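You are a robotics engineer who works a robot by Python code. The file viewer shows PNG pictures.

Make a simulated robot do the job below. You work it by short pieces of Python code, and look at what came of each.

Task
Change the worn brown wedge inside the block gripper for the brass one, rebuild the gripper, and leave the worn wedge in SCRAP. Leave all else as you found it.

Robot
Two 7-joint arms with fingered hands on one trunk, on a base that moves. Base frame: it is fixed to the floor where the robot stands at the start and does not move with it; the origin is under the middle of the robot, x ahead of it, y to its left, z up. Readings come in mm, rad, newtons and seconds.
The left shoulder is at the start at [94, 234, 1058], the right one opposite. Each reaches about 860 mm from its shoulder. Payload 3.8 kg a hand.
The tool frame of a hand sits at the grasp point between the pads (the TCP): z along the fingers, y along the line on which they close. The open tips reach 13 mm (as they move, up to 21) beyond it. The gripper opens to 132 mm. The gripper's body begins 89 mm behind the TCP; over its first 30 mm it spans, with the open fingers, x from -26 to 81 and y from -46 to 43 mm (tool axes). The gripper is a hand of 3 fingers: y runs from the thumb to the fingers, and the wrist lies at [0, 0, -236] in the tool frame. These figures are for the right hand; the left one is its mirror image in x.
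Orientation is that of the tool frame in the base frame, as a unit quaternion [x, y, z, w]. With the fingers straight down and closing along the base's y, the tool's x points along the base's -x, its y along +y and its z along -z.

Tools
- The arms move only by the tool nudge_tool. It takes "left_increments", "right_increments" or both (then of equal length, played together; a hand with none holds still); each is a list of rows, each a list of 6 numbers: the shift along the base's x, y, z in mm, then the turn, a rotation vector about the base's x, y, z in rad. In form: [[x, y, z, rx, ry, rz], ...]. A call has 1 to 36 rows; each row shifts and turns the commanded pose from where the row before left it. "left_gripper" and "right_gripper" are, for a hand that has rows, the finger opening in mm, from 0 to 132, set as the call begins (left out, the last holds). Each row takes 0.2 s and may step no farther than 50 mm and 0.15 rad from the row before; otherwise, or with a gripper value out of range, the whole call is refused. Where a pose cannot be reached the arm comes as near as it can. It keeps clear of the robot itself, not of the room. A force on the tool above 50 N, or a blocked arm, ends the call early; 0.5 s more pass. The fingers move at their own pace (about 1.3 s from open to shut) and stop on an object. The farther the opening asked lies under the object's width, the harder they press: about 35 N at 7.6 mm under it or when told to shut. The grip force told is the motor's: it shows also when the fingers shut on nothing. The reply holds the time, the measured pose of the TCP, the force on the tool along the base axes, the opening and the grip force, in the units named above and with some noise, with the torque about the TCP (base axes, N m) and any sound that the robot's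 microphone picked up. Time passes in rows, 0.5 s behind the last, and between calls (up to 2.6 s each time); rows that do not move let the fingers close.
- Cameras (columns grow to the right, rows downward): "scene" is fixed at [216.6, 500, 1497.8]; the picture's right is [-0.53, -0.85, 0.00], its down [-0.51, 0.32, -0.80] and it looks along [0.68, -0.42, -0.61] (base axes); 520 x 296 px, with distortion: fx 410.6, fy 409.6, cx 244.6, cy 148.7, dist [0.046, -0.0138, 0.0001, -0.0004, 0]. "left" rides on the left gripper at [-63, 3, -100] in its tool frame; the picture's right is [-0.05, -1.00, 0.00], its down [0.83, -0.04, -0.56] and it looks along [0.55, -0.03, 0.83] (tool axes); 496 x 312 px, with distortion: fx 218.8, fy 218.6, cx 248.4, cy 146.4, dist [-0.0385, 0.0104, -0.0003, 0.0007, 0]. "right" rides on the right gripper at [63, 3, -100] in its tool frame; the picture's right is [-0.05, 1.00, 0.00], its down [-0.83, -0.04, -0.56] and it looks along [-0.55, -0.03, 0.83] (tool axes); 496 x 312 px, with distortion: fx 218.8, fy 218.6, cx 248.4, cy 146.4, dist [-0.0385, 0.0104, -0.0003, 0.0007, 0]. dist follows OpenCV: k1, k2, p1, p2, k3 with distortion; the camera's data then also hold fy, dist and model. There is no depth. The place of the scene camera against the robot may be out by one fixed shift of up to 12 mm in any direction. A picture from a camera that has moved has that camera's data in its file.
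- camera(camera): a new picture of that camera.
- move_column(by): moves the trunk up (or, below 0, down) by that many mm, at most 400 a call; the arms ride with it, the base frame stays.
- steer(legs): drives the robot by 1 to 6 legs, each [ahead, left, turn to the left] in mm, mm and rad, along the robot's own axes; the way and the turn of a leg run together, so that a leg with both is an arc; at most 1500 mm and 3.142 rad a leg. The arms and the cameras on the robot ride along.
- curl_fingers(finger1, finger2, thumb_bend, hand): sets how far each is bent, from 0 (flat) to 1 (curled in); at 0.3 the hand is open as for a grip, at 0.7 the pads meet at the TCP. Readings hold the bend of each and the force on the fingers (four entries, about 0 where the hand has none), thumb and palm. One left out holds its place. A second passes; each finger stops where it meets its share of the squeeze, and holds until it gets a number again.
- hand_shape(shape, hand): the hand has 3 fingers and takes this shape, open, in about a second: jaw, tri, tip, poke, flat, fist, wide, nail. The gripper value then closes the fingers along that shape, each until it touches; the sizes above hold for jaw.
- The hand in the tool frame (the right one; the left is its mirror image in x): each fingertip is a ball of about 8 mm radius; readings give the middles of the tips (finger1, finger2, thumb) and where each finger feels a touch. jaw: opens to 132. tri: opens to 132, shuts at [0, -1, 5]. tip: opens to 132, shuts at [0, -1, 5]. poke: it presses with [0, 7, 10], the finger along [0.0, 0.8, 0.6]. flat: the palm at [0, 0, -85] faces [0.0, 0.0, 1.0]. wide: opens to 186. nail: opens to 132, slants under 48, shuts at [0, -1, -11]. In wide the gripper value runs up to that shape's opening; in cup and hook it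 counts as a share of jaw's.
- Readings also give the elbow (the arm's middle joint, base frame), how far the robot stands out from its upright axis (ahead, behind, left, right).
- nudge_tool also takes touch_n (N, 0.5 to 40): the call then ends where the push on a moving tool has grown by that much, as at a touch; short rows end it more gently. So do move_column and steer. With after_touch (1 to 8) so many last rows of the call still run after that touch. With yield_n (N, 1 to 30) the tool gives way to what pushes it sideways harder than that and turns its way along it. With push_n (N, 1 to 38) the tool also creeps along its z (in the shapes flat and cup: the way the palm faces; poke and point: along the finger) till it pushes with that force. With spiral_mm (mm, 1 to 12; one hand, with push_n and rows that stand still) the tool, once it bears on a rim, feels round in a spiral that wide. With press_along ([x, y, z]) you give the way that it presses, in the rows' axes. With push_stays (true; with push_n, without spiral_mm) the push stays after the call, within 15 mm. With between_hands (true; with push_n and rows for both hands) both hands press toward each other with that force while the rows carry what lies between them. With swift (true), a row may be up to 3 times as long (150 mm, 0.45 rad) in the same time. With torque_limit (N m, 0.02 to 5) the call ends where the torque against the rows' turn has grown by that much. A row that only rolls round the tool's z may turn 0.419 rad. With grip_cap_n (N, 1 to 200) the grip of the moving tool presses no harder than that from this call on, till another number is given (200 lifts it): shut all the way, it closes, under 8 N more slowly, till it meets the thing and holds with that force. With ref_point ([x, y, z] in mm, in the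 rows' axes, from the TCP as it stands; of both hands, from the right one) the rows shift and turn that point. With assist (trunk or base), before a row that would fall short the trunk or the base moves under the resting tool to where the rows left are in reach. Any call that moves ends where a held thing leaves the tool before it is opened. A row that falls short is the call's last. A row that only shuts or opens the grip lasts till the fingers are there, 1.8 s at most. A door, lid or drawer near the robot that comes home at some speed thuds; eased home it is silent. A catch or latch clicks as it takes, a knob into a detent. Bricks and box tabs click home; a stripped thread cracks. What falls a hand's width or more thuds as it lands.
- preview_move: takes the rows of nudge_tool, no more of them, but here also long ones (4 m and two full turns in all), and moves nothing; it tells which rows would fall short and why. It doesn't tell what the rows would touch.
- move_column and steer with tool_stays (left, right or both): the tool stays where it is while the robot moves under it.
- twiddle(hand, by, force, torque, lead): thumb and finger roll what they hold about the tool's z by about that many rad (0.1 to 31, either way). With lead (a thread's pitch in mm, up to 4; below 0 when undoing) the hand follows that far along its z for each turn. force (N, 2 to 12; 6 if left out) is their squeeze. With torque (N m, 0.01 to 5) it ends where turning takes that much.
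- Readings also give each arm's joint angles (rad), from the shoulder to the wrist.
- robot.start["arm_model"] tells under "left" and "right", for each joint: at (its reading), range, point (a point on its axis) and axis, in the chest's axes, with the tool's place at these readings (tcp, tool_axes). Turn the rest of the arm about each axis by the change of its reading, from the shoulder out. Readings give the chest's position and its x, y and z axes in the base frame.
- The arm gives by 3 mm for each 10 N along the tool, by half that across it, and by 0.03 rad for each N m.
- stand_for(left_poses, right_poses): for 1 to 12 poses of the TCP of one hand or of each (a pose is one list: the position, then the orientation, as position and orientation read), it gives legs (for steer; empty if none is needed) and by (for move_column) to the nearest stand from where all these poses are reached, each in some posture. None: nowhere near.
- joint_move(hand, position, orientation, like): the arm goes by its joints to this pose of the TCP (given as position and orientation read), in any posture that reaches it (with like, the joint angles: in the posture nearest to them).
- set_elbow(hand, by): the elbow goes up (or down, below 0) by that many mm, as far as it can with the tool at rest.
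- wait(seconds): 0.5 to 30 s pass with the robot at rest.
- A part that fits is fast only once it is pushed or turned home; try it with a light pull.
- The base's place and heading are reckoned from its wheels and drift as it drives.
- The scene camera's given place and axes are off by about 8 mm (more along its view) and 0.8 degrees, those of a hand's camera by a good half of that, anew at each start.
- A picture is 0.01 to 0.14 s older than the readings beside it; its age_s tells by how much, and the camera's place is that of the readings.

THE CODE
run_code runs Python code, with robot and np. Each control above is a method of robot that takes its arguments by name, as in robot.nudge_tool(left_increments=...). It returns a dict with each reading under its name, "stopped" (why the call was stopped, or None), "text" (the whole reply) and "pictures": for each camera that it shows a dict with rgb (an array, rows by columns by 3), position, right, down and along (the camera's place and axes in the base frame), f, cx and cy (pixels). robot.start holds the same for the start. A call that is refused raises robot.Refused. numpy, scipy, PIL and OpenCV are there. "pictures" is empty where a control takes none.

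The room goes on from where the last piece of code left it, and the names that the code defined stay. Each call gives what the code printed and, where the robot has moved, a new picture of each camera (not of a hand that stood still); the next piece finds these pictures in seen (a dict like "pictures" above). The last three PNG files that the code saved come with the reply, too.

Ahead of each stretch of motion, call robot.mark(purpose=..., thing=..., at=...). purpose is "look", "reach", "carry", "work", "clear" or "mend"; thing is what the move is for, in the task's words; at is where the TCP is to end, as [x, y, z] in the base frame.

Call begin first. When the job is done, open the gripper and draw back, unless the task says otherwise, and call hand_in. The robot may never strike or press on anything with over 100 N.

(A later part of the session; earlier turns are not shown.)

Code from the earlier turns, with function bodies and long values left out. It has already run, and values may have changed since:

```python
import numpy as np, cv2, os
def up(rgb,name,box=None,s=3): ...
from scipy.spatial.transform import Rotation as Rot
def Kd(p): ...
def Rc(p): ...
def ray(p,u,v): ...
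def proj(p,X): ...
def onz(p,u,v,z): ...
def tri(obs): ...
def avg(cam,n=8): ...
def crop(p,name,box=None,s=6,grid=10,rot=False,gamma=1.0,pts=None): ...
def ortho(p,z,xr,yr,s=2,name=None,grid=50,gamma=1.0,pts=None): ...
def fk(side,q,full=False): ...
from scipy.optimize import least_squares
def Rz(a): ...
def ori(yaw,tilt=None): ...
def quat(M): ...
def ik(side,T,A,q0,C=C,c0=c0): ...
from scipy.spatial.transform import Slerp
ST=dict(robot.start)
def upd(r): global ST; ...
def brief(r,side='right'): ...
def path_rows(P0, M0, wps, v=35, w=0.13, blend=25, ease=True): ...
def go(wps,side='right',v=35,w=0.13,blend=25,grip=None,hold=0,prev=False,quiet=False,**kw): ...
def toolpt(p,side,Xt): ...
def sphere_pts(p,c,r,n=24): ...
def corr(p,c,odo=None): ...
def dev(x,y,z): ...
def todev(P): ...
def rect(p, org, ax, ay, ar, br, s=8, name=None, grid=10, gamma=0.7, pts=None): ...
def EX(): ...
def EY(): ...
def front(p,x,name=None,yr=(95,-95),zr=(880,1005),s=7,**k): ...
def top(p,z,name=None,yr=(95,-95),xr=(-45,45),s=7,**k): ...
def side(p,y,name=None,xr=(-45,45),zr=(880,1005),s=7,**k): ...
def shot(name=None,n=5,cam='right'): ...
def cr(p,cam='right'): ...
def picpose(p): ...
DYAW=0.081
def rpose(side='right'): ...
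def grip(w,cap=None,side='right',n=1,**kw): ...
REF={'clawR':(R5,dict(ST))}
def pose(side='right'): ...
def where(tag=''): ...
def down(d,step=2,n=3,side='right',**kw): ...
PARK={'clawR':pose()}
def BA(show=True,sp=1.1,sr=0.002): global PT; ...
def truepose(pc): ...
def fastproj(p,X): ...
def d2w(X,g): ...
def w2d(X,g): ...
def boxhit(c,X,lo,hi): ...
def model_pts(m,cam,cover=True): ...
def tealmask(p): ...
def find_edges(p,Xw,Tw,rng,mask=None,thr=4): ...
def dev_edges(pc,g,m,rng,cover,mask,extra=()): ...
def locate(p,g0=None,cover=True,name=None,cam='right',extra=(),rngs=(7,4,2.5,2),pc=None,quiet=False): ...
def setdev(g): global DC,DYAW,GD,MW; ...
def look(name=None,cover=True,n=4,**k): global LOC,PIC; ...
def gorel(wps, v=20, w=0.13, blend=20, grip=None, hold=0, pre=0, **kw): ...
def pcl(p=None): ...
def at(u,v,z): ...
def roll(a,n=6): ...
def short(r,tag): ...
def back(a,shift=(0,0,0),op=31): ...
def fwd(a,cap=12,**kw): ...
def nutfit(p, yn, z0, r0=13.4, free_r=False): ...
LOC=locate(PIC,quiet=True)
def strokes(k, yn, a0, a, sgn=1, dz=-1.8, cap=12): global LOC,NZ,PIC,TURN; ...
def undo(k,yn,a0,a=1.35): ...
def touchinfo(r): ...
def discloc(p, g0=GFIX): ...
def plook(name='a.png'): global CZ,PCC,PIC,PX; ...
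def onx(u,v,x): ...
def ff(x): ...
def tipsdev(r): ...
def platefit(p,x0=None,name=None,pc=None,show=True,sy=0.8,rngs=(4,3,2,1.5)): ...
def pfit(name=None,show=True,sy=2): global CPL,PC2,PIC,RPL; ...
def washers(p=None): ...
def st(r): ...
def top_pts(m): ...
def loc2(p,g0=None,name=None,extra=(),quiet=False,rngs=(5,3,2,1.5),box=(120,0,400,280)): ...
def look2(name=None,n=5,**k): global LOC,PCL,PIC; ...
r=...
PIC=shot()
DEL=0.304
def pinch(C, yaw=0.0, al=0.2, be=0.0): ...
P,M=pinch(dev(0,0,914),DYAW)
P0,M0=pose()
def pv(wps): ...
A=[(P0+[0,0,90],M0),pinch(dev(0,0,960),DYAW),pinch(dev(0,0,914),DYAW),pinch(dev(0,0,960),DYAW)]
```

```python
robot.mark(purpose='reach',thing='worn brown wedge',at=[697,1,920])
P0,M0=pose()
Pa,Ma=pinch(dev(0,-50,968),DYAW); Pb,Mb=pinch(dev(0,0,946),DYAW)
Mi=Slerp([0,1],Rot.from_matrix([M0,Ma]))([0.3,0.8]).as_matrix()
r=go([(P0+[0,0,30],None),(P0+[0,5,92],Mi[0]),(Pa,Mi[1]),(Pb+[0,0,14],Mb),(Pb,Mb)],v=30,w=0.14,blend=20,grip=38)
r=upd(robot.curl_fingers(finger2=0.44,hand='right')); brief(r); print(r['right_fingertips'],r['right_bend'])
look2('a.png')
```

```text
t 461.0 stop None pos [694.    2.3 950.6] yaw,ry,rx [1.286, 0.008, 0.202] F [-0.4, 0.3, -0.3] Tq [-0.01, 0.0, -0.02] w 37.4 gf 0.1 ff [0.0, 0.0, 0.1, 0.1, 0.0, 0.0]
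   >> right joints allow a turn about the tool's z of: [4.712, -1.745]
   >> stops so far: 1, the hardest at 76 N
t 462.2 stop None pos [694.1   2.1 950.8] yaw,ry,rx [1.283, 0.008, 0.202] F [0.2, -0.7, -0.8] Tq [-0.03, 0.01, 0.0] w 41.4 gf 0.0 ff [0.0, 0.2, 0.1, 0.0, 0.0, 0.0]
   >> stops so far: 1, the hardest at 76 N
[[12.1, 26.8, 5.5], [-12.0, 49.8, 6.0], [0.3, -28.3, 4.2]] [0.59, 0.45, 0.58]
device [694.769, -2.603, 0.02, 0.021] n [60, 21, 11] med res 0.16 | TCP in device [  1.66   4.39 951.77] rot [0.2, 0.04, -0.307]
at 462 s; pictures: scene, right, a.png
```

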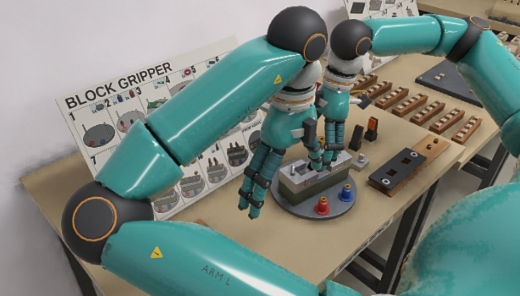

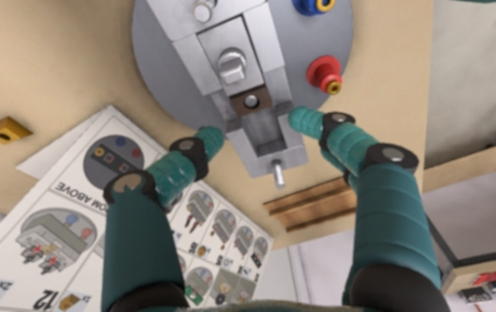

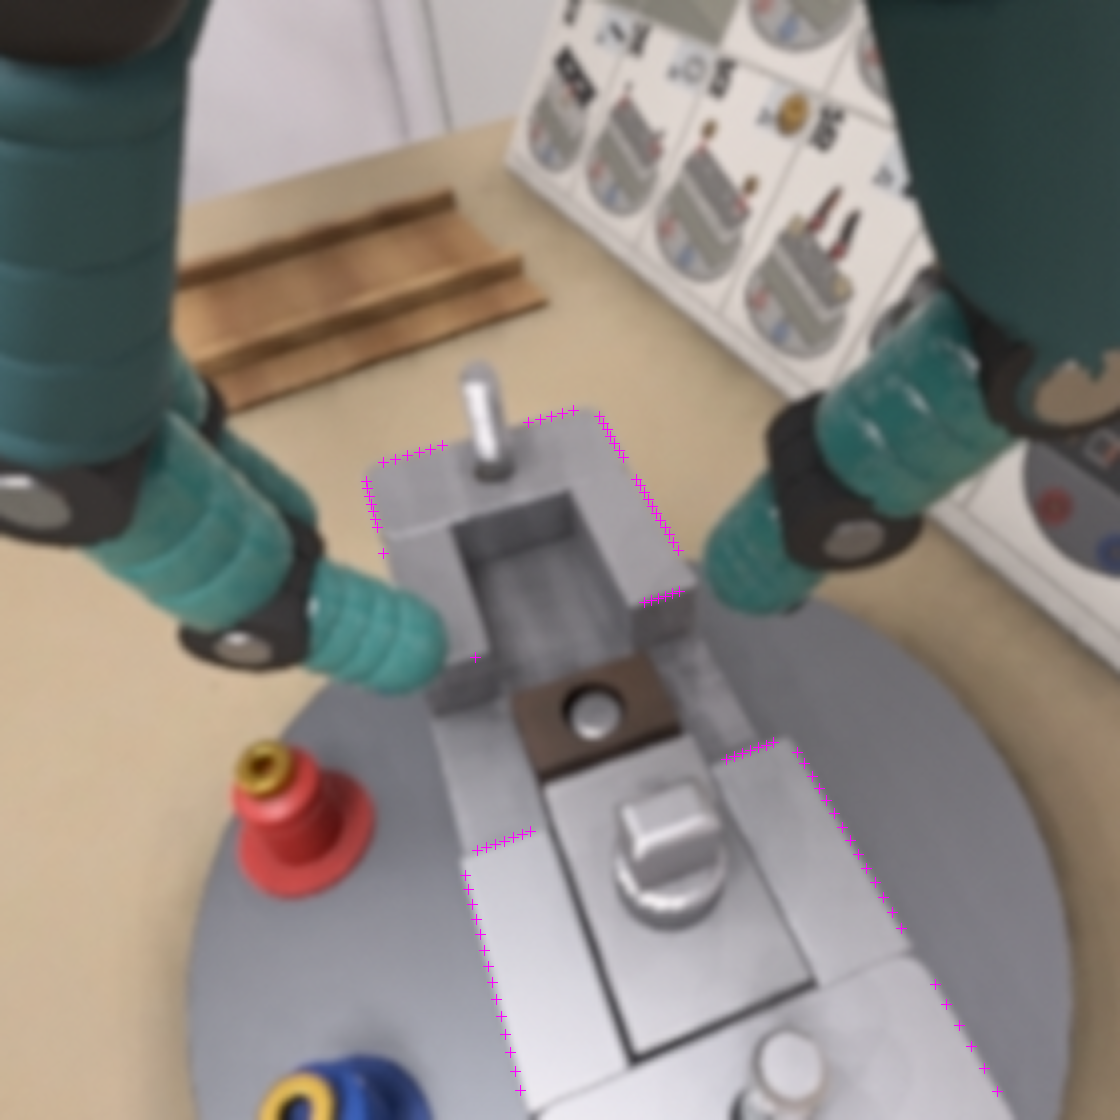

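```python
def gopinch(cs,al=0.2,dyaw=0.,**k):
    g=LOC[0]; W=[]
    for c in cs:
        P,M=pinch(d2w(np.array(c,float),g),g[3]+dyaw,al); W.append((w2d(P,g),M))
    return gorel(W,**k)
def pinchpos(r=None):
    g,P,M=LOC; print('   pinch centre dev',w2d(P+M@np.array([6,-0.5,4.6]),g), '' if r is None else [w2d(P+M@np.array(t),g).round(1).tolist() for t in r['right_fingertips']])
pinchpos(r)
r=gopinch([(0,0,914)],v=8,touch_n=4)
look2('a.png'); pinchpos(r)
```

```text
pinch centre dev [  0.3   -0.43 946.09] [[-27.6, 2.2, 945.8], [-42.2, 31.6, 951.4], [28.5, -3.4, 945.8]]
t 464.0 stop None pos [693.4   4.  920.3] yaw,ry,rx [1.284, 0.002, 0.196] F [0.6, -0.5, 0.4] Tq [0.03, 0.02, 0.06] w 41.4 gf 0.0 ff [0.0, 0.0, 0.0, 0.0, 0.0, 0.0]
   >> right joints allow a turn about the tool's z of: [4.363, -1.571]
   >> stops so far: 1, the hardest at 76 N
device [695.841, -3.492, -1.451, 0.02] n [77, 23, 11] med res 0.22 | TCP in device [  0.95   5.44 920.55] rot [0.196, 0.033, -0.306]
   pinch centre dev [ -0.39   0.59 914.89] [[-28.3, 3.2, 914.4], [-42.9, 32.5, 919.8], [27.8, -2.4, 914.7]]
at 464 s; pictures: scene, right, a.png
```

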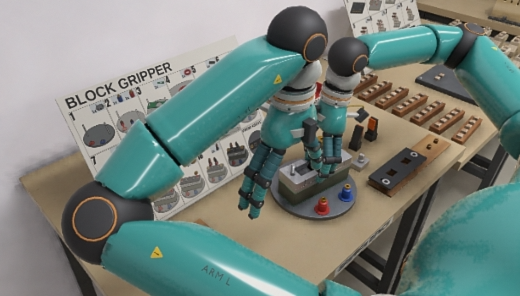

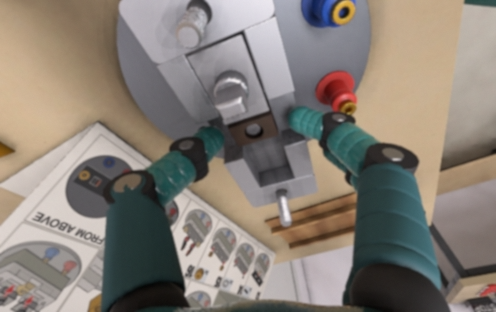

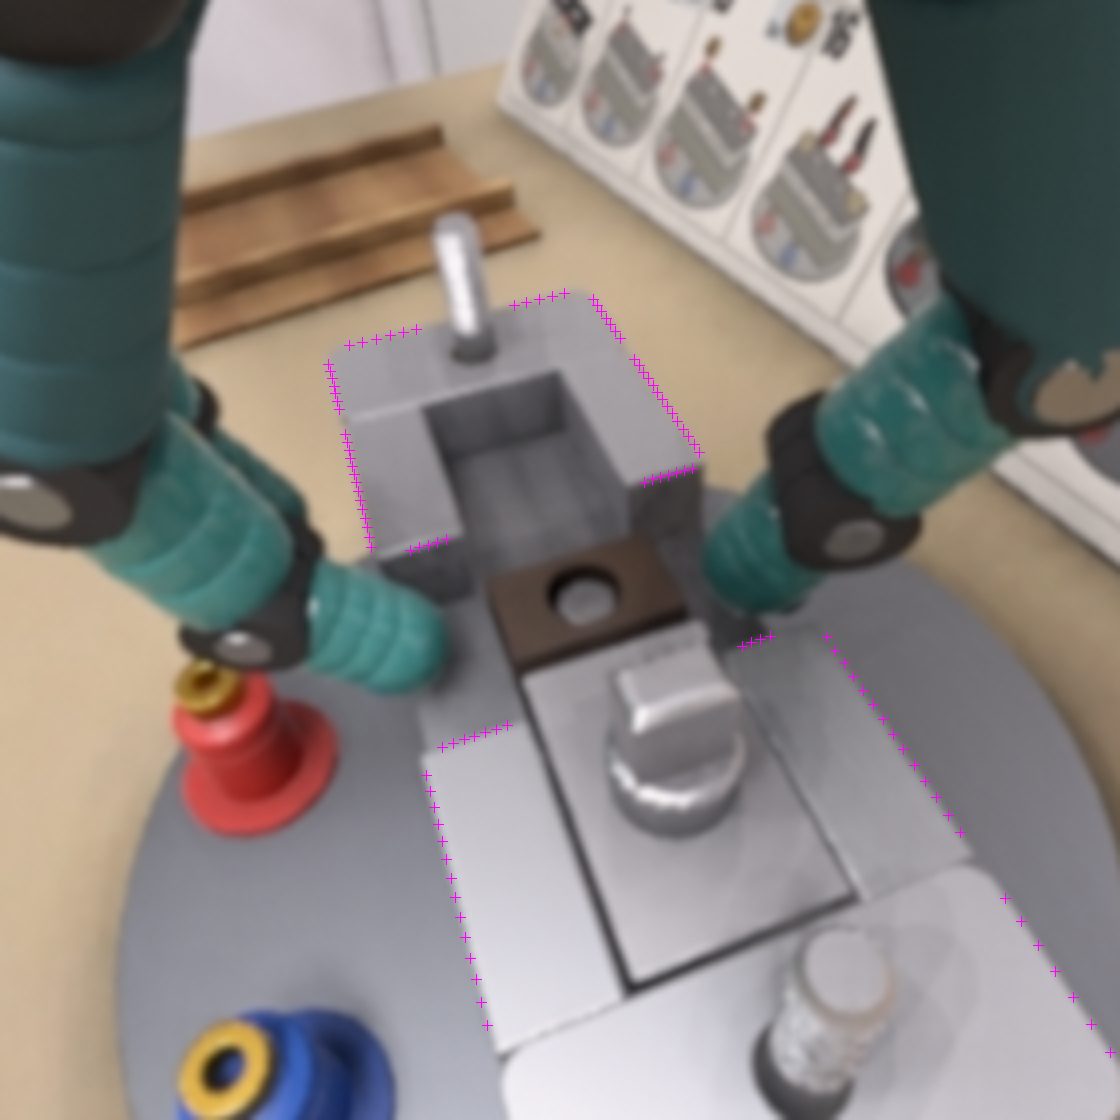

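```python
r=gopinch([(0,0,913.7)],v=2,grip_cap_n=10)
r=upd(robot.curl_fingers(finger1=0.7,thumb_bend=0.7,hand='right')); brief(r); print(r['right_fingertips'],r['right_bend'],r.get('right_touch'))
look2('a.png',box=(190,70,330,210)); pinchpos(r)
```

```text
t 464.8 stop None pos [695.9   0.9 919.3] yaw,ry,rx [1.292, 0.002, 0.199] F [-0.8, 0.0, -0.2] Tq [-0.04, -0.01, 0.0] w 41.4 gf 0.1 ff [0.0, 0.1, 0.0, 0.0, 0.0, 0.0]
   >> right joints allow a turn about the tool's z of: [4.363, -1.571]
   >> stops so far: 1, the hardest at 76 N
t 466.1 stop None pos [696.8   0.9 920.6] yaw,ry,rx [1.294, 0.001, 0.198] F [4.8, -2.9, 17.1] Tq [-0.09, 0.08, 0.04] w 20.1 gf 0.1 ff [0.0, 0.0, 0.0, 0.0, 0.1, 0.1]
   >> stops so far: 1, the hardest at 76 N
[[12.2, 18.2, 7.4], [-11.9, 51.1, 5.9], [0.7, -14.7, 5.0]] [0.63, 0.44, 0.68] None
device [694.709, -3.352, -0.796, 0.02] n [70, 16, 11] med res 0.23 | TCP in device [  2.95   3.43 921.91] rot [0.197, 0.029, -0.298]
   pinch centre dev [  1.68  -1.43 916.24] [[-18.0, -1.3, 913.3], [-42.4, 30.5, 921.1], [16.8, -0.5, 916.1]]
at 466 s; pictures: scene, right, a.png
```

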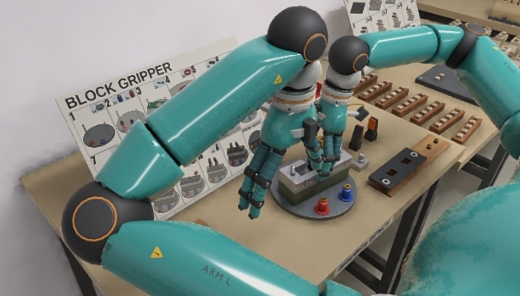

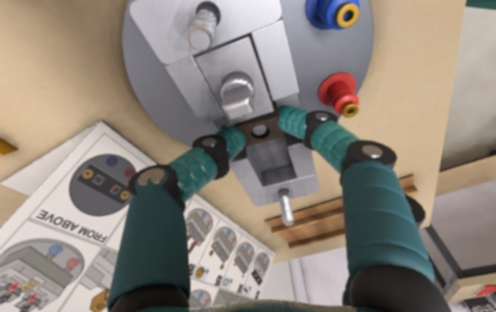

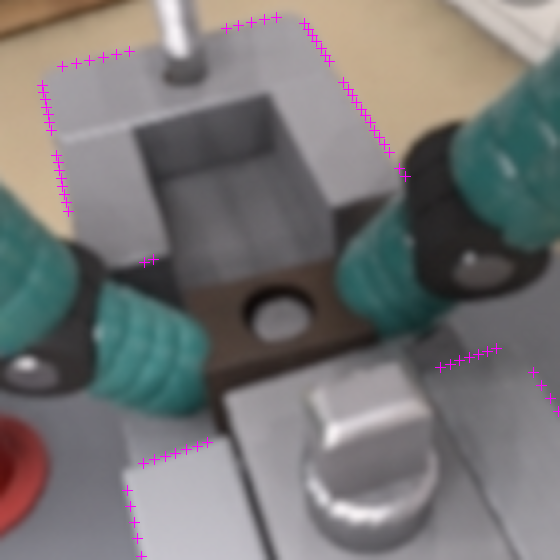

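```python
r=upd(robot.wait(seconds=0.5)); print(r['text'])
look2('a.png',box=(190,70,330,210)); pinchpos(r)
```

```text
time_s: 466.6
left_position: [571.5, 185.4, 1048.6]
left_orientation: [-0.077, 0.997, 0.0, 0.0]
left_wrist_force: [0.5, 1.1, 0.2]
left_mean force: [0.28, 0.15, -0.15]
left_wrist_torque: [0.02, 0.0, -0.03]
left_gripper_width: 131.9
left_gripper_force: 0.0
left_shape: jaw
left_bend: [0.3, 0.3, 0.3]
left_finger forces: [0.1, 0.1, 0.0, 0.1, 0.1, 0.0]
left_fingertips: [[-11.7, 73.4, 5.1], [12.0, 74.5, 5.1], [0.0, -74.4, 4.4]]
left_joint angles: [2.145, 1.031, -0.745, 2.086, -1.016, 2.004, 0.154]
left_elbow: [546.3, 447.2, 1146.2]
right_position: [695.9, 1.5, 919.7]
right_orientation: [-0.6, 0.794, 0.079, 0.061]
right_wrist_force: [4.0, -0.5, 0.6]
right_mean force: [3.93, -0.51, 7.39]
right_wrist_torque: [-0.08, 0.03, -0.01]
right_gripper_width: 18.4
right_gripper_force: 4.8
right_shape: fingers
right_bend: [0.63, 0.44, 0.69]
right_finger forces: [3.1, 0.1, 0.0, 0.2, 5.1, 0.0]
right_fingertips: [[12.3, 17.8, 7.7], [-11.9, 51.1, 5.9], [-0.3, -13.0, 6.0]]
right_touch: [[11.2, 16.2, 8.0], -, [0.9, -8.8, 5.5]]
right_joint angles: [2.028, 1.152, -1.145, 2.039, 1.808, -1.48, -1.34]
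right_elbow: [655.9, -339.1, 1112.9]
trunk travel left (down, up): [-350.0, 132.0]
robot x, y, heading: [239.1, 15.9, 0.153]
stands out: [504.0, 280.0, 452.0, 479.0]
chest position: [283.7, 24.9, 1050.9]
chest axes: [[0.8658, 0.1335, -0.4822], [-0.1524, 0.9883, 0.0], [0.4766, 0.0735, 0.876]]
stops so far: 1, the hardest at 76 N
device [696.469, -4.409, -1.02, 0.02] n [68, 15, 11] med res 0.24 | TCP in device [  3.7    3.74 921.58] rot [0.197, 0.031, -0.298]
   pinch centre dev [  2.42  -1.12 915.9 ] [[-16.9, -1.1, 912.7], [-41.6, 30.8, 920.9], [16.2, 1.5, 915.0]]
at 467 s; pictures: scene, a.png
```

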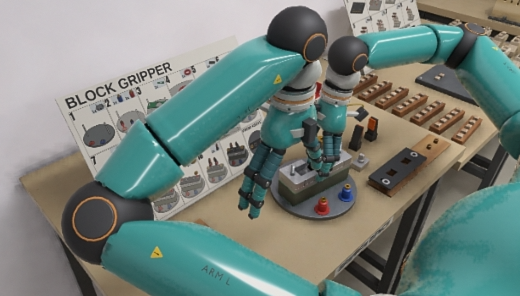

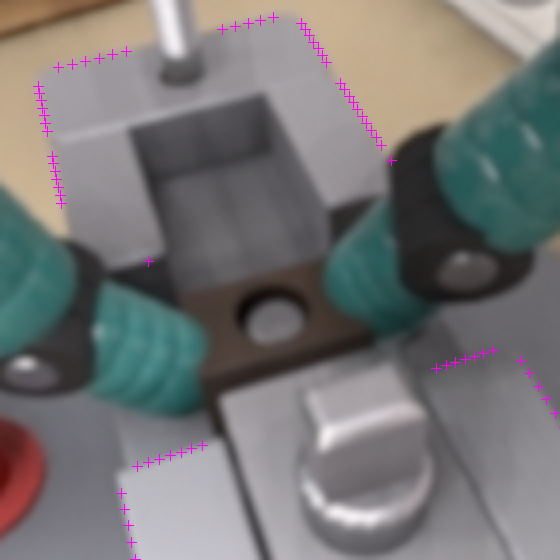

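```python
robot.mark(purpose='carry',thing='worn brown wedge',at=[1000,-210,866])
r=upd(robot.nudge_tool(right_increments=[[0.3,0.1,1,0,0,0],[0.3,0.1,2,0,0,0],[0.2,0.1,2,0,0,0],[0,0,1.5,0,0,0],[0]*6,[0]*6])); brief(r); print(r['right_fingertips'],r['right_bend'],r.get('right_touch'),r.get('right_mean force'))
look2('a.png',box=(190,70,330,210)); pinchpos(r)
```

```text
t 468.9 stop None pos [697.7   1.5 924.6] yaw,ry,rx [1.29, 0.001, 0.198] F [4.6, -0.6, -1.4] Tq [0.0, -0.05, -0.01] w 16.3 gf 8.3 ff [6.1, 0.0, 0.0, 0.0, 10.5, 0.0]
   >> right joints allow a turn about the tool's z of: [4.363, -1.571]
   >> stops so far: 1, the hardest at 76 N
[[11.1, 20.2, 8.1], [-11.9, 51.1, 5.9], [-0.1, -9.5, 4.0]] [0.62, 0.44, 0.69] [[10.3, 17.7, 8.7], None, [0.6, -6.6, 3.7]] [4.69, -0.13, -0.88]
device [695.725, -3.98, 0.358, 0.02] n [63, 14, 12] med res 0.20 | TCP in device [  4.92   3.92 925.29] rot [0.195, 0.032, -0.298]
   pinch centre dev [  3.64  -0.95 919.63] [[-17.6, 0.9, 916.4], [-40.4, 31.0, 924.6], [14.0, 2.0, 920.8]]
at 469 s; pictures: scene, right, a.png
```

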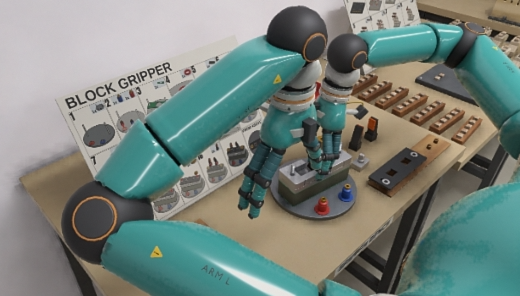

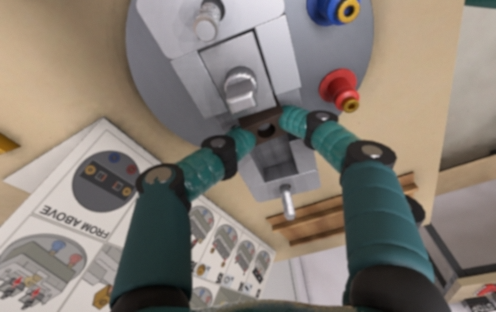

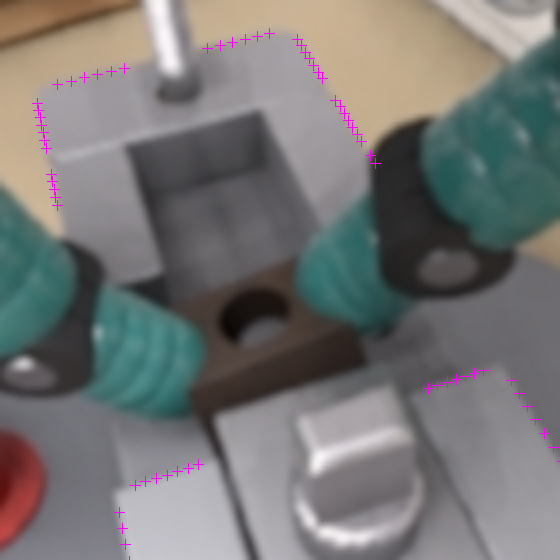

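```python
rows=[[0.3,0.5,1.5,0,0,0],[0.3,0.7,2,0,0,0],[0,0.8,2,0,0,0],[0,0.9,2,0,0,0],[0,0.9,2,0,0,0],[0,0.6,3,0,0,0],[0,0,4,0,0,0],[0,0,3,0,0,0]]
r=upd(robot.nudge_tool(right_increments=rows,grip_cap_n=7)); brief(r); print(r['right_fingertips'],r['right_bend'],r.get('right_touch'))
look2('a.png',box=(190,50,330,210),extra=[([-16,-16,918],[16,20,945])]); pinchpos(r)
```

```text
t 470.8 stop None pos [696.    6.9 945.2] yaw,ry,rx [1.292, 0.002, 0.199] F [0.0, -0.1, -0.9] Tq [0.03, 0.0, -0.02] w 16.7 gf 6.1 ff [6.3, 0.0, 0.0, 0.0, 6.1, 0.0]
   >> right joints allow a turn about the tool's z of: [4.712, -1.745]
   >> stops so far: 1, the hardest at 76 N
[[11.1, 20.2, 8.1], [-11.9, 51.1, 5.9], [0.5, -9.6, 3.9]] [0.62, 0.44, 0.69] [[10.3, 18.0, 8.9], None, [1.2, -5.7, 4.5]]
device [695.974, -2.08, -0.189, 0.018] n [45, 14, 11] med res 0.21 | TCP in device [  2.66   8.26 945.38] rot [0.196, 0.034, -0.296]
   pinch centre dev [  1.37   3.4  939.71] [[-19.9, 5.2, 936.5], [-42.7, 35.2, 944.8], [11.7, 5.8, 940.9]]
at 471 s; pictures: scene, right, a.png
```

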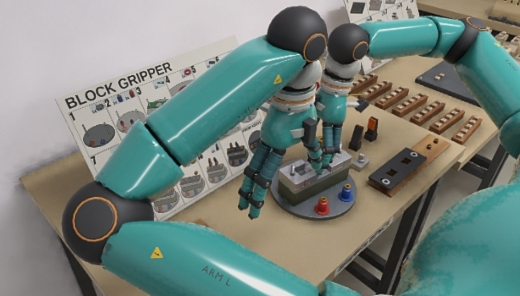

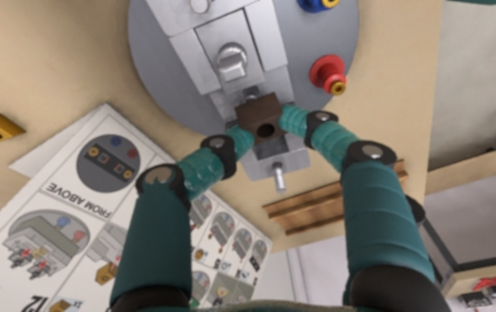

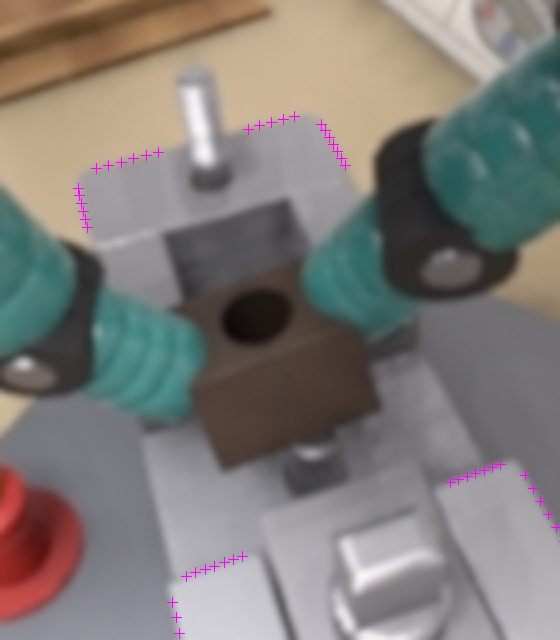

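```python
REF['wedge_air']=(PIC,LOC,r['right_fingertips'])
P0,M0=pose()
wps=[(P0+[3,0,22],None),pinch([850,-135,965],-0.65),pinch([985,-222,935],-1.30,0.24),pinch([998,-230,900],-1.39,0.24)]
go(wps+[pinch([998,-230,853],-1.39,0.24)],v=30,w=0.12,blend=30,prev=True)
r=go(wps,v=30,w=0.12,blend=30); print(r['right_fingertips'],r.get('right_touch'))
PIC=shot(); crop(PIC,'a.png',s=2,rot=True,grid=20,pts=[proj(cr(PIC),np.r_[PT[k][:2],877]).ravel() for k in('binfl','binfr','binbr','binbl')])
```

```text
18 every row is in reach
right fingertips at the last pose, as now bent (base frame): [[995.0, -209.0, 850.0], [1021.0, -182.0, 859.0], [1002.0, -240.0, 854.0]]
t 474.5 stop None pos [1000.7 -228.7  902. ] yaw,ry,rx [-0.118, -0.237, 0.042] F [0.8, 0.3, -0.6] Tq [-0.03, -0.01, 0.02] w 16.7 gf 6.4 ff [6.3, 0.0, 0.0, 0.0, 5.9, 0.1]
   >> right joints allow a turn about the tool's z of: [4.014, -1.92]
   >> stops so far: 1, the hardest at 76 N
[[11.1, 20.2, 8.1], [-11.9, 51.1, 5.9], [0.5, -9.6, 3.9]] [[11.2, 18.4, 7.9], None, [1.6, -5.6, 3.5]]
at 474 s; pictures: scene, right, a.png
```

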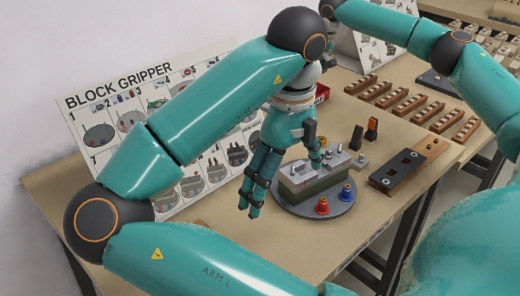

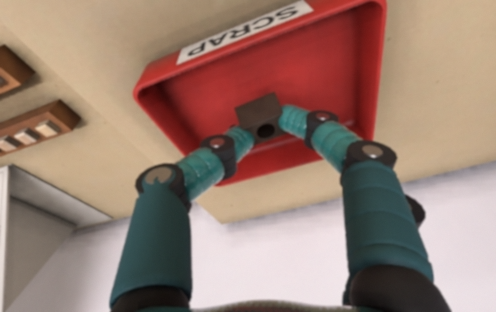

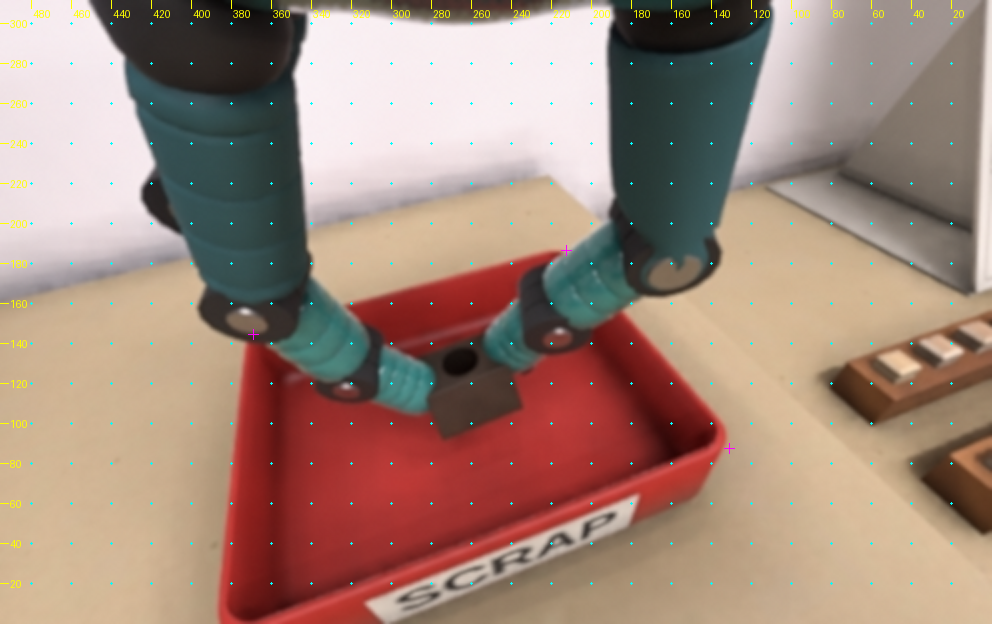

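```python
pc=cr(PIC); print([onz(pc,u,v,876).round().tolist() for u,v in((385,3),(134,93),(215,186),(372,145))])
rows=[[0,0,-5,0,0,0]]*6+[[0,0,-3,0,0,0]]*2+[[0,0,-1.5,0,0,0]]*7
r=upd(robot.nudge_tool(right_increments=rows,touch_n=2.5)); brief(r); print(r['right_fingertips'],r.get('right_touch'))
PIC=shot(); crop(PIC,'a.png',s=2,rot=True,grid=0)
```

```text
[[951.0, -155.0, 876.0], [973.0, -297.0, 876.0], [1084.0, -277.0, 876.0], [1059.0, -134.0, 876.0]]
t 477.8 stop stopped in row 14 (right hand): the force on the tool changed by as much as was asked; the commanded pose now lies on the row's line, as far along as the tool got pos [1001.8 -230.5  863.7] yaw,ry,rx [-0.12, -0.239, 0.042] F [0.7, -0.7, 0.0] Tq [0.01, -0.01, 0.0] w 16.7 gf 6.1 ff [6.5, 0.0, 0.0, 0.1, 6.2, 0.0]
   >> right joints allow a turn about the tool's z of: [4.014, -1.92]
   >> stops so far: 1, the hardest at 76 N
   >> stopped in row 14 (right hand): the force on the tool changed by as much as was asked; the commanded pose now lies on the row's line, as far along as the tool got
[[11.1, 20.2, 8.1], [-11.9, 51.1, 5.9], [0.5, -9.6, 3.9]] [[10.7, 17.9, 7.1], None, [1.3, -5.7, 3.6]]
at 478 s; pictures: scene, right, a.png
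```

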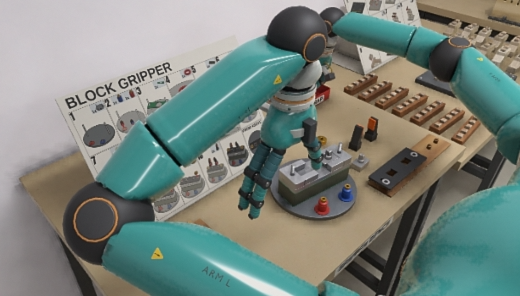

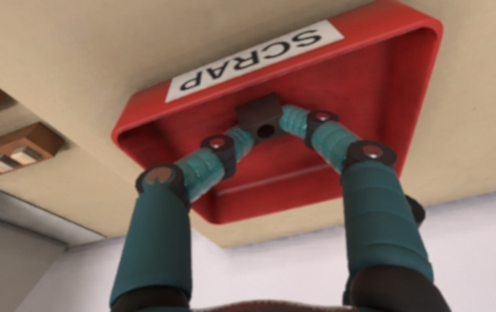

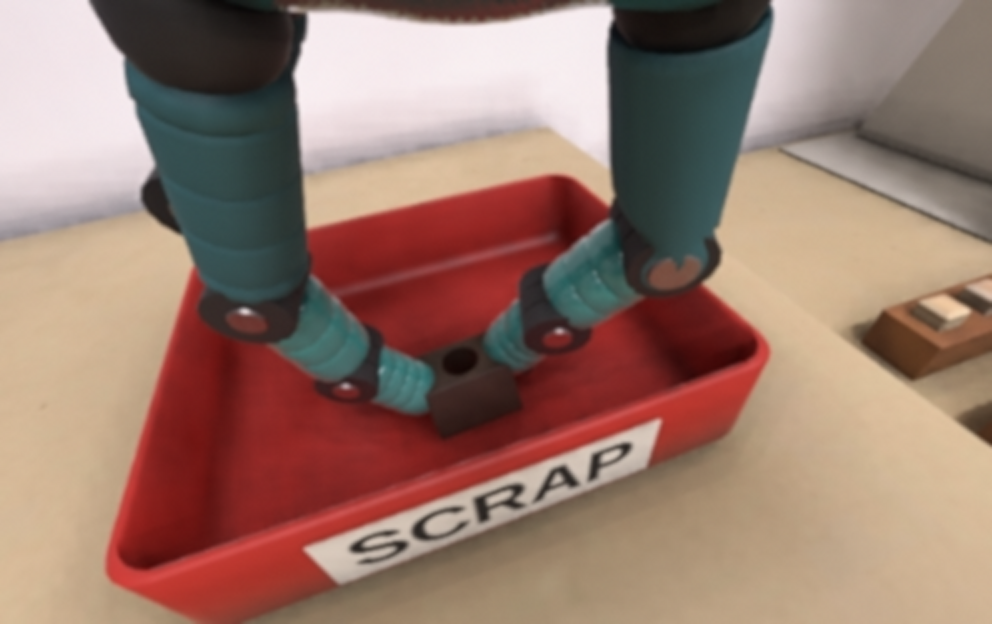

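```python
robot.mark(purpose='clear',thing='worn brown wedge',at=[1000,-230,915])
r=upd(robot.curl_fingers(finger1=0.57,thumb_bend=0.58,hand='right')); brief(r); print(r['right_fingertips'])
PIC=shot(); REF['scrap']=PIC; crop(PIC,'b.png',s=2,rot=True,grid=0)
robot.mark(purpose='reach',thing='brass wedge',at=[972,-16,856])
P0,M0=pose()
wps=[(P0+[-3,0,52],None),pinch([975,-140,925],-0.75,0.24),pinch([968,-60,895],-0.05,0.22),pinch([969,-40,884],0.01,0.22)]
go(wps+[pinch([971,-21,851],0.01,0.22)],v=28,w=0.13,blend=25,prev=True)
r=go(wps,v=28,w=0.13,blend=25); print(r['right_fingertips'])
PIC=shot(n=8); crop(PIC,'a.png',s=2,rot=True,grid=20,pts=[proj(cr(PIC),[971,-21.5,854]).ravel()])
```

```text
t 479.1 stop None pos [1001.9 -230.5  863.5] yaw,ry,rx [-0.118, -0.239, 0.042] F [-0.6, 0.2, 0.7] Tq [0.01, -0.01, 0.02] w 38.7 gf 0.0 ff [0.1, 0.0, 0.0, 0.1, 0.0, 0.0]
   >> stops so far: 1, the hardest at 76 N
[[12.1, 29.1, 6.8], [-11.9, 51.1, 5.9], [-0.4, -23.0, 3.6]]
16 every row is in reach
right fingertips at the last pose, as now bent (base frame): [[940.0, -17.0, 850.0], [926.0, 11.0, 857.0], [995.0, -22.0, 852.0]]
t 482.7 stop None pos [967.2 -32.3 890.1] yaw,ry,rx [1.27, 0.007, 0.219] F [-0.3, -0.1, -1.0] Tq [-0.01, -0.04, -0.02] w 47.8 gf 0.1 ff [0.0, 0.0, 0.0, 0.0, 0.1, 0.0]
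   >> right joints allow a turn about the tool's z of: [5.411, -0.524]
   >> stops so far: 1, the hardest at 76 N
[[11.4, 31.2, 5.6], [-11.9, 51.1, 5.9], [-0.2, -31.2, 3.9]]
at 483 s; pictures: scene, right, b.png, a.png
```

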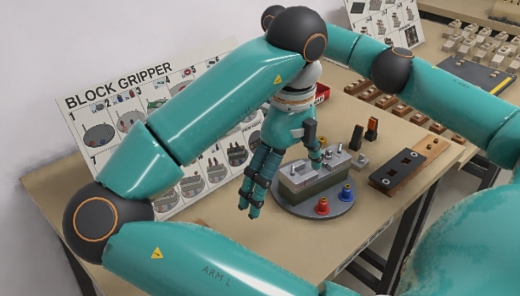

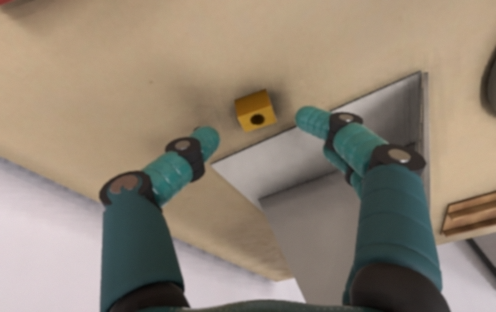

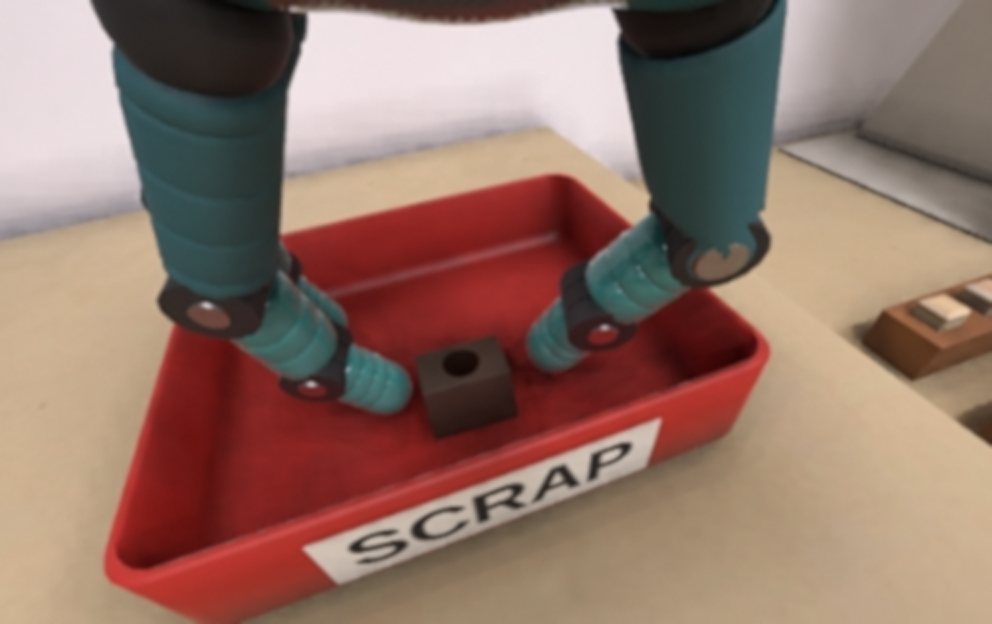

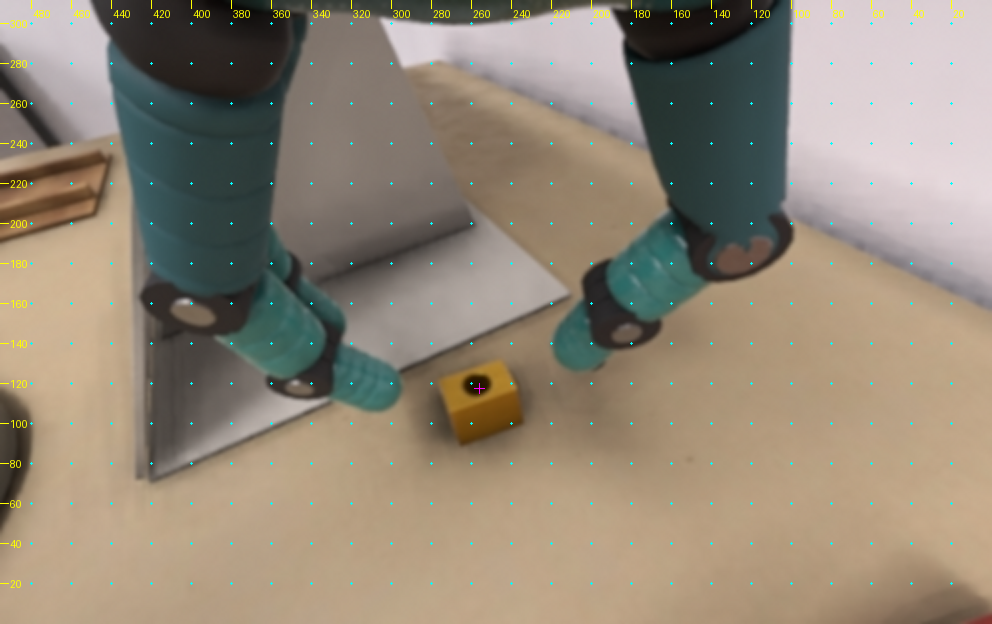

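```python
def prism(bx,b0,b1,t0,t1,h):
    # x half width, base y range, top y range, height ; origin at the middle of the base plane
    V=np.array([[sx*bx,y,z] for z,ys in((0,(b0,b1)),(h,(t0,t1))) for y in ys for sx in(-1,1)],float)
    F=[(0,2,3,1),(4,5,7,6),(0,1,5,4),(2,6,7,3),(0,4,6,2),(1,3,7,5)]
    return V,F
def poly_pts(V,F,cam,step=1.5,m=2.0):
    c=V.mean(0); fr=[]
    for f in F:
        n=np.cross(V[f[1]]-V[f[0]],V[f[2]]-V[f[0]]); n/=np.linalg.norm(n)
        if n@(V[f[0]]-c)<0: n=-n
        d=cam-V[list(f)].mean(0); fr.append(n@d/np.linalg.norm(d))
    E={}
    for i,f in enumerate(F):
        for a,b in zip(f,f[1:]+f[:1]): E.setdefault((min(a,b),max(a,b)),[]).append(fr[i])
    X=[];T=[];G=[]
    for k,((a,b),fs) in enumerate(E.items()):
        if max(fs)<0.15 or (0<min(fs)<0.15): continue
        L=np.linalg.norm(V[b]-V[a]); t=(V[b]-V[a])/L
        for s in np.arange(m,L-m+.01,step): X.append(V[a]+s*t);T.append(t);G.append(k)
    return np.array(X),np.array(T),np.array(G)
def bodyfit(pc,VF,C0,R0,sig,circ=None,name=None,box=None,rngs=(4,2.5,2,1.5),mask=None,hide=None,quiet=False):
    V,F=VF; x=np.zeros(6); mask=tealmask2(pc) if mask is None else mask
    Wf=lambda x,X: X@(Rot.from_rotvec(x[3:]).as_matrix()@R0).T+C0+x[:3]
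    for rng in rngs:
        R=Rot.from_rotvec(x[3:]).as_matrix()@R0; cam=R.T@(pc['position']-C0-x[:3]); X,T,G=poly_pts(V,F,cam)
        if circ is not None:
            a=np.linspace(0,2*np.pi,20,endpoint=False); X=np.vstack([X,np.stack([circ[0]*np.cos(a),circ[0]*np.sin(a),0*a+circ[1]],1)]); T=np.vstack([T,np.stack([-np.sin(a),np.cos(a),0*a],1)]); G=np.r_[G,[99]*20]
        e,n,ok=find_edges(pc,Wf(x,X),T@R.T,rng,mask,thr=3)
        if hide is not None:
            for lo,hi in hide: ok&=~boxhit(cam,X,lo,hi)
        f=lambda x: np.r_[(((fastproj(pc,Wf(x,X))-e)*n).sum(1))[ok]/0.3,x/np.array(sig)]
        r=least_squares(f,x,loss='cauchy',f_scale=1.5 if rng<3 else 4,x_scale='jac'); x=r.x
    C=C0+x[:3]; R=Rot.from_rotvec(x[3:]).as_matrix()@R0
    if not quiet: print('body',C,'rot',np.round(Rot.from_matrix(R).as_rotvec(),3).tolist(),'n',ok.sum(),'res %.2f'%(np.median(np.abs(r.fun[:-6]))*.3))
    if name:
        uv=fastproj(pc,Wf(x,X)); c=uv.mean(0); box=box or (c[0]-45,c[1]-40,c[0]+45,c[1]+40)
        crop(pc,name,box,s=11,rot=True,gamma=0.8,grid=0,pts=uv[ok])
    return C,R
def tealmask2(p):
    a=p['rgb'].astype(float); m=((a[...,1]-a[...,0])>10)&((a[...,2]-a[...,0])>6)
    m=cv2.morphologyEx(m.astype(np.uint8),cv2.MORPH_OPEN,np.ones((2,2),np.uint8))
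    return cv2.dilate(m,np.ones((7,7),np.uint8))>0
WEDGE=prism(12.8,-13.8,13.8,-8.2,8.2,14.0)
pc=cr(PIC); CW,RW=bodyfit(pc,WEDGE,np.array([971,-21.5,840.5]),Rz(0.01),[4,4,0.3,.002,.002,.2],circ=(5.3,14),name='a.png')
print(truepose(pc)[0],pose()[0])
# clearance to the sheet's right edge
e0,e1=np.array([842.8,-8.5,844.7]),np.array([986,17,1107.])
P,M=pinch([CW[0],CW[1],850],0.01,0.22)
def dseg(q):
    t=np.clip((q-e0)@(e1-e0)/((e1-e0)@(e1-e0)),0,1); return np.linalg.norm(q-e0-t*(e1-e0))
for nm,q,rad in (('f2 knuckle',(-12,68,-15),12),('f2 pip',(-12,75,-45),14),('f2 base',(-12,40,-90),16),('palm',(0,0,-120),45),('palm2',(0,0,-160),40),('wrist',(0,0,-200),36),('wrist2',(0,0,-236),38)):
    w=P+M@np.array(q); print(nm,w.round(),round(dseg(w)-rad))
print('sheet corner seen',onz(pc,426,73,843),onz(pc,211,163,843))
```

```text
body [970.03 -22.22 843.48] rot [-0.002, 0.0, 0.018] n 82 res 0.18
[971.03 -34.1  892.01] [969.11 -33.2  891.05]
f2 knuckle [910.  10. 877.] 33
f2 pip [903.   5. 907.] 10
f2 base [937. -15. 949.] 21
palm [972. -44. 973.] 27
palm2 [ 972.  -52. 1012.] 30
wrist [ 972.  -61. 1051.] 38
wrist2 [ 972.  -69. 1086.] 46
sheet corner seen [840.99  -4.13 843.  ] [1030.81   23.98  843.  ]
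at 483 s; pictures: a.png
```

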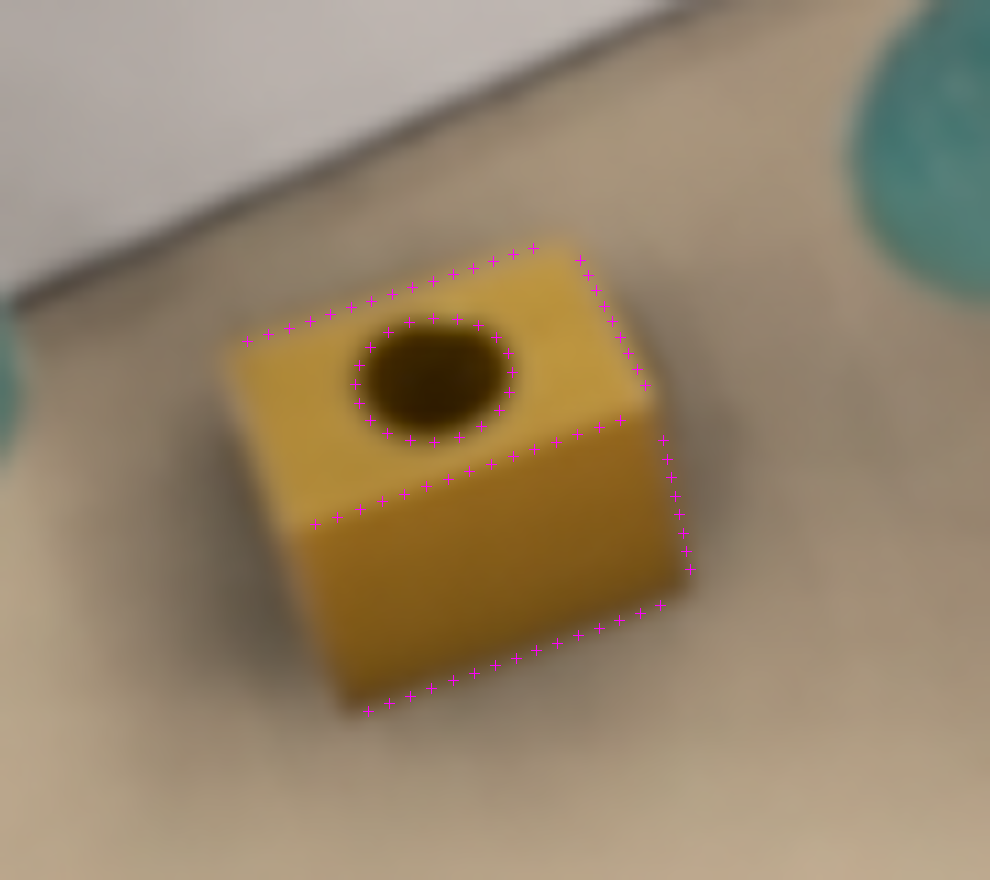

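```python
def gocam(wps,pc,**k):
    # rows from the camera's own reckoning of the TCP
    P,M=truepose(pc); v=k.pop('v',10); w=k.pop('w',0.13); bl=k.pop('blend',10); hold=k.pop('hold',0)
    a=dict(right_increments=path_rows(P,M,wps,v,w,bl)+[[0.]*6]*hold,**k); r=upd(robot.nudge_tool(**a)); brief(r); return r
r=gocam([pinch([970.7,-37,861],0.018,0.22),pinch([970.7,-20.6,852],0.018,0.22)],pc,v=9,touch_n=3,grip_cap_n=5)
PIC=shot(n=8); pc=cr(PIC); P,M=truepose(pc); print('pinch centre',P+M@[6,-0.5,4.6], 'by readings',pose()[0]+M@[6,-0.5,4.6])
WEDGE=prism(13,-14,14,-8.3,8.3,14.5)
CW,RW=bodyfit(pc,WEDGE,np.array([970.7,-20.6,841]),Rz(0.018),[4,4,1,.002,.002,.2],circ=(5.0,14.5),name='a.png')
crop(PIC,'b.png',s=2,rot=True,grid=0)
```

```text
t 485.0 stop None pos [971.2 -16.3 857.5] yaw,ry,rx [1.289, 0.002, 0.227] F [0.1, -0.3, 2.1] Tq [-0.03, -0.07, -0.03] w 47.2 gf 0.6 ff [0.1, 0.0, 0.0, 0.0, 1.7, 0.0]
   >> right joints allow a turn about the tool's z of: [5.411, -0.524]
   >> stops so far: 1, the hardest at 76 N
pinch centre [971.93 -21.09 852.59] by readings [970.96 -21.06 852.15]
body [969.51 -20.49 841.67] rot [-0.0, -0.0, 0.021] n 82 res 0.12
at 485 s; pictures: scene, right, a.png, b.png
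```

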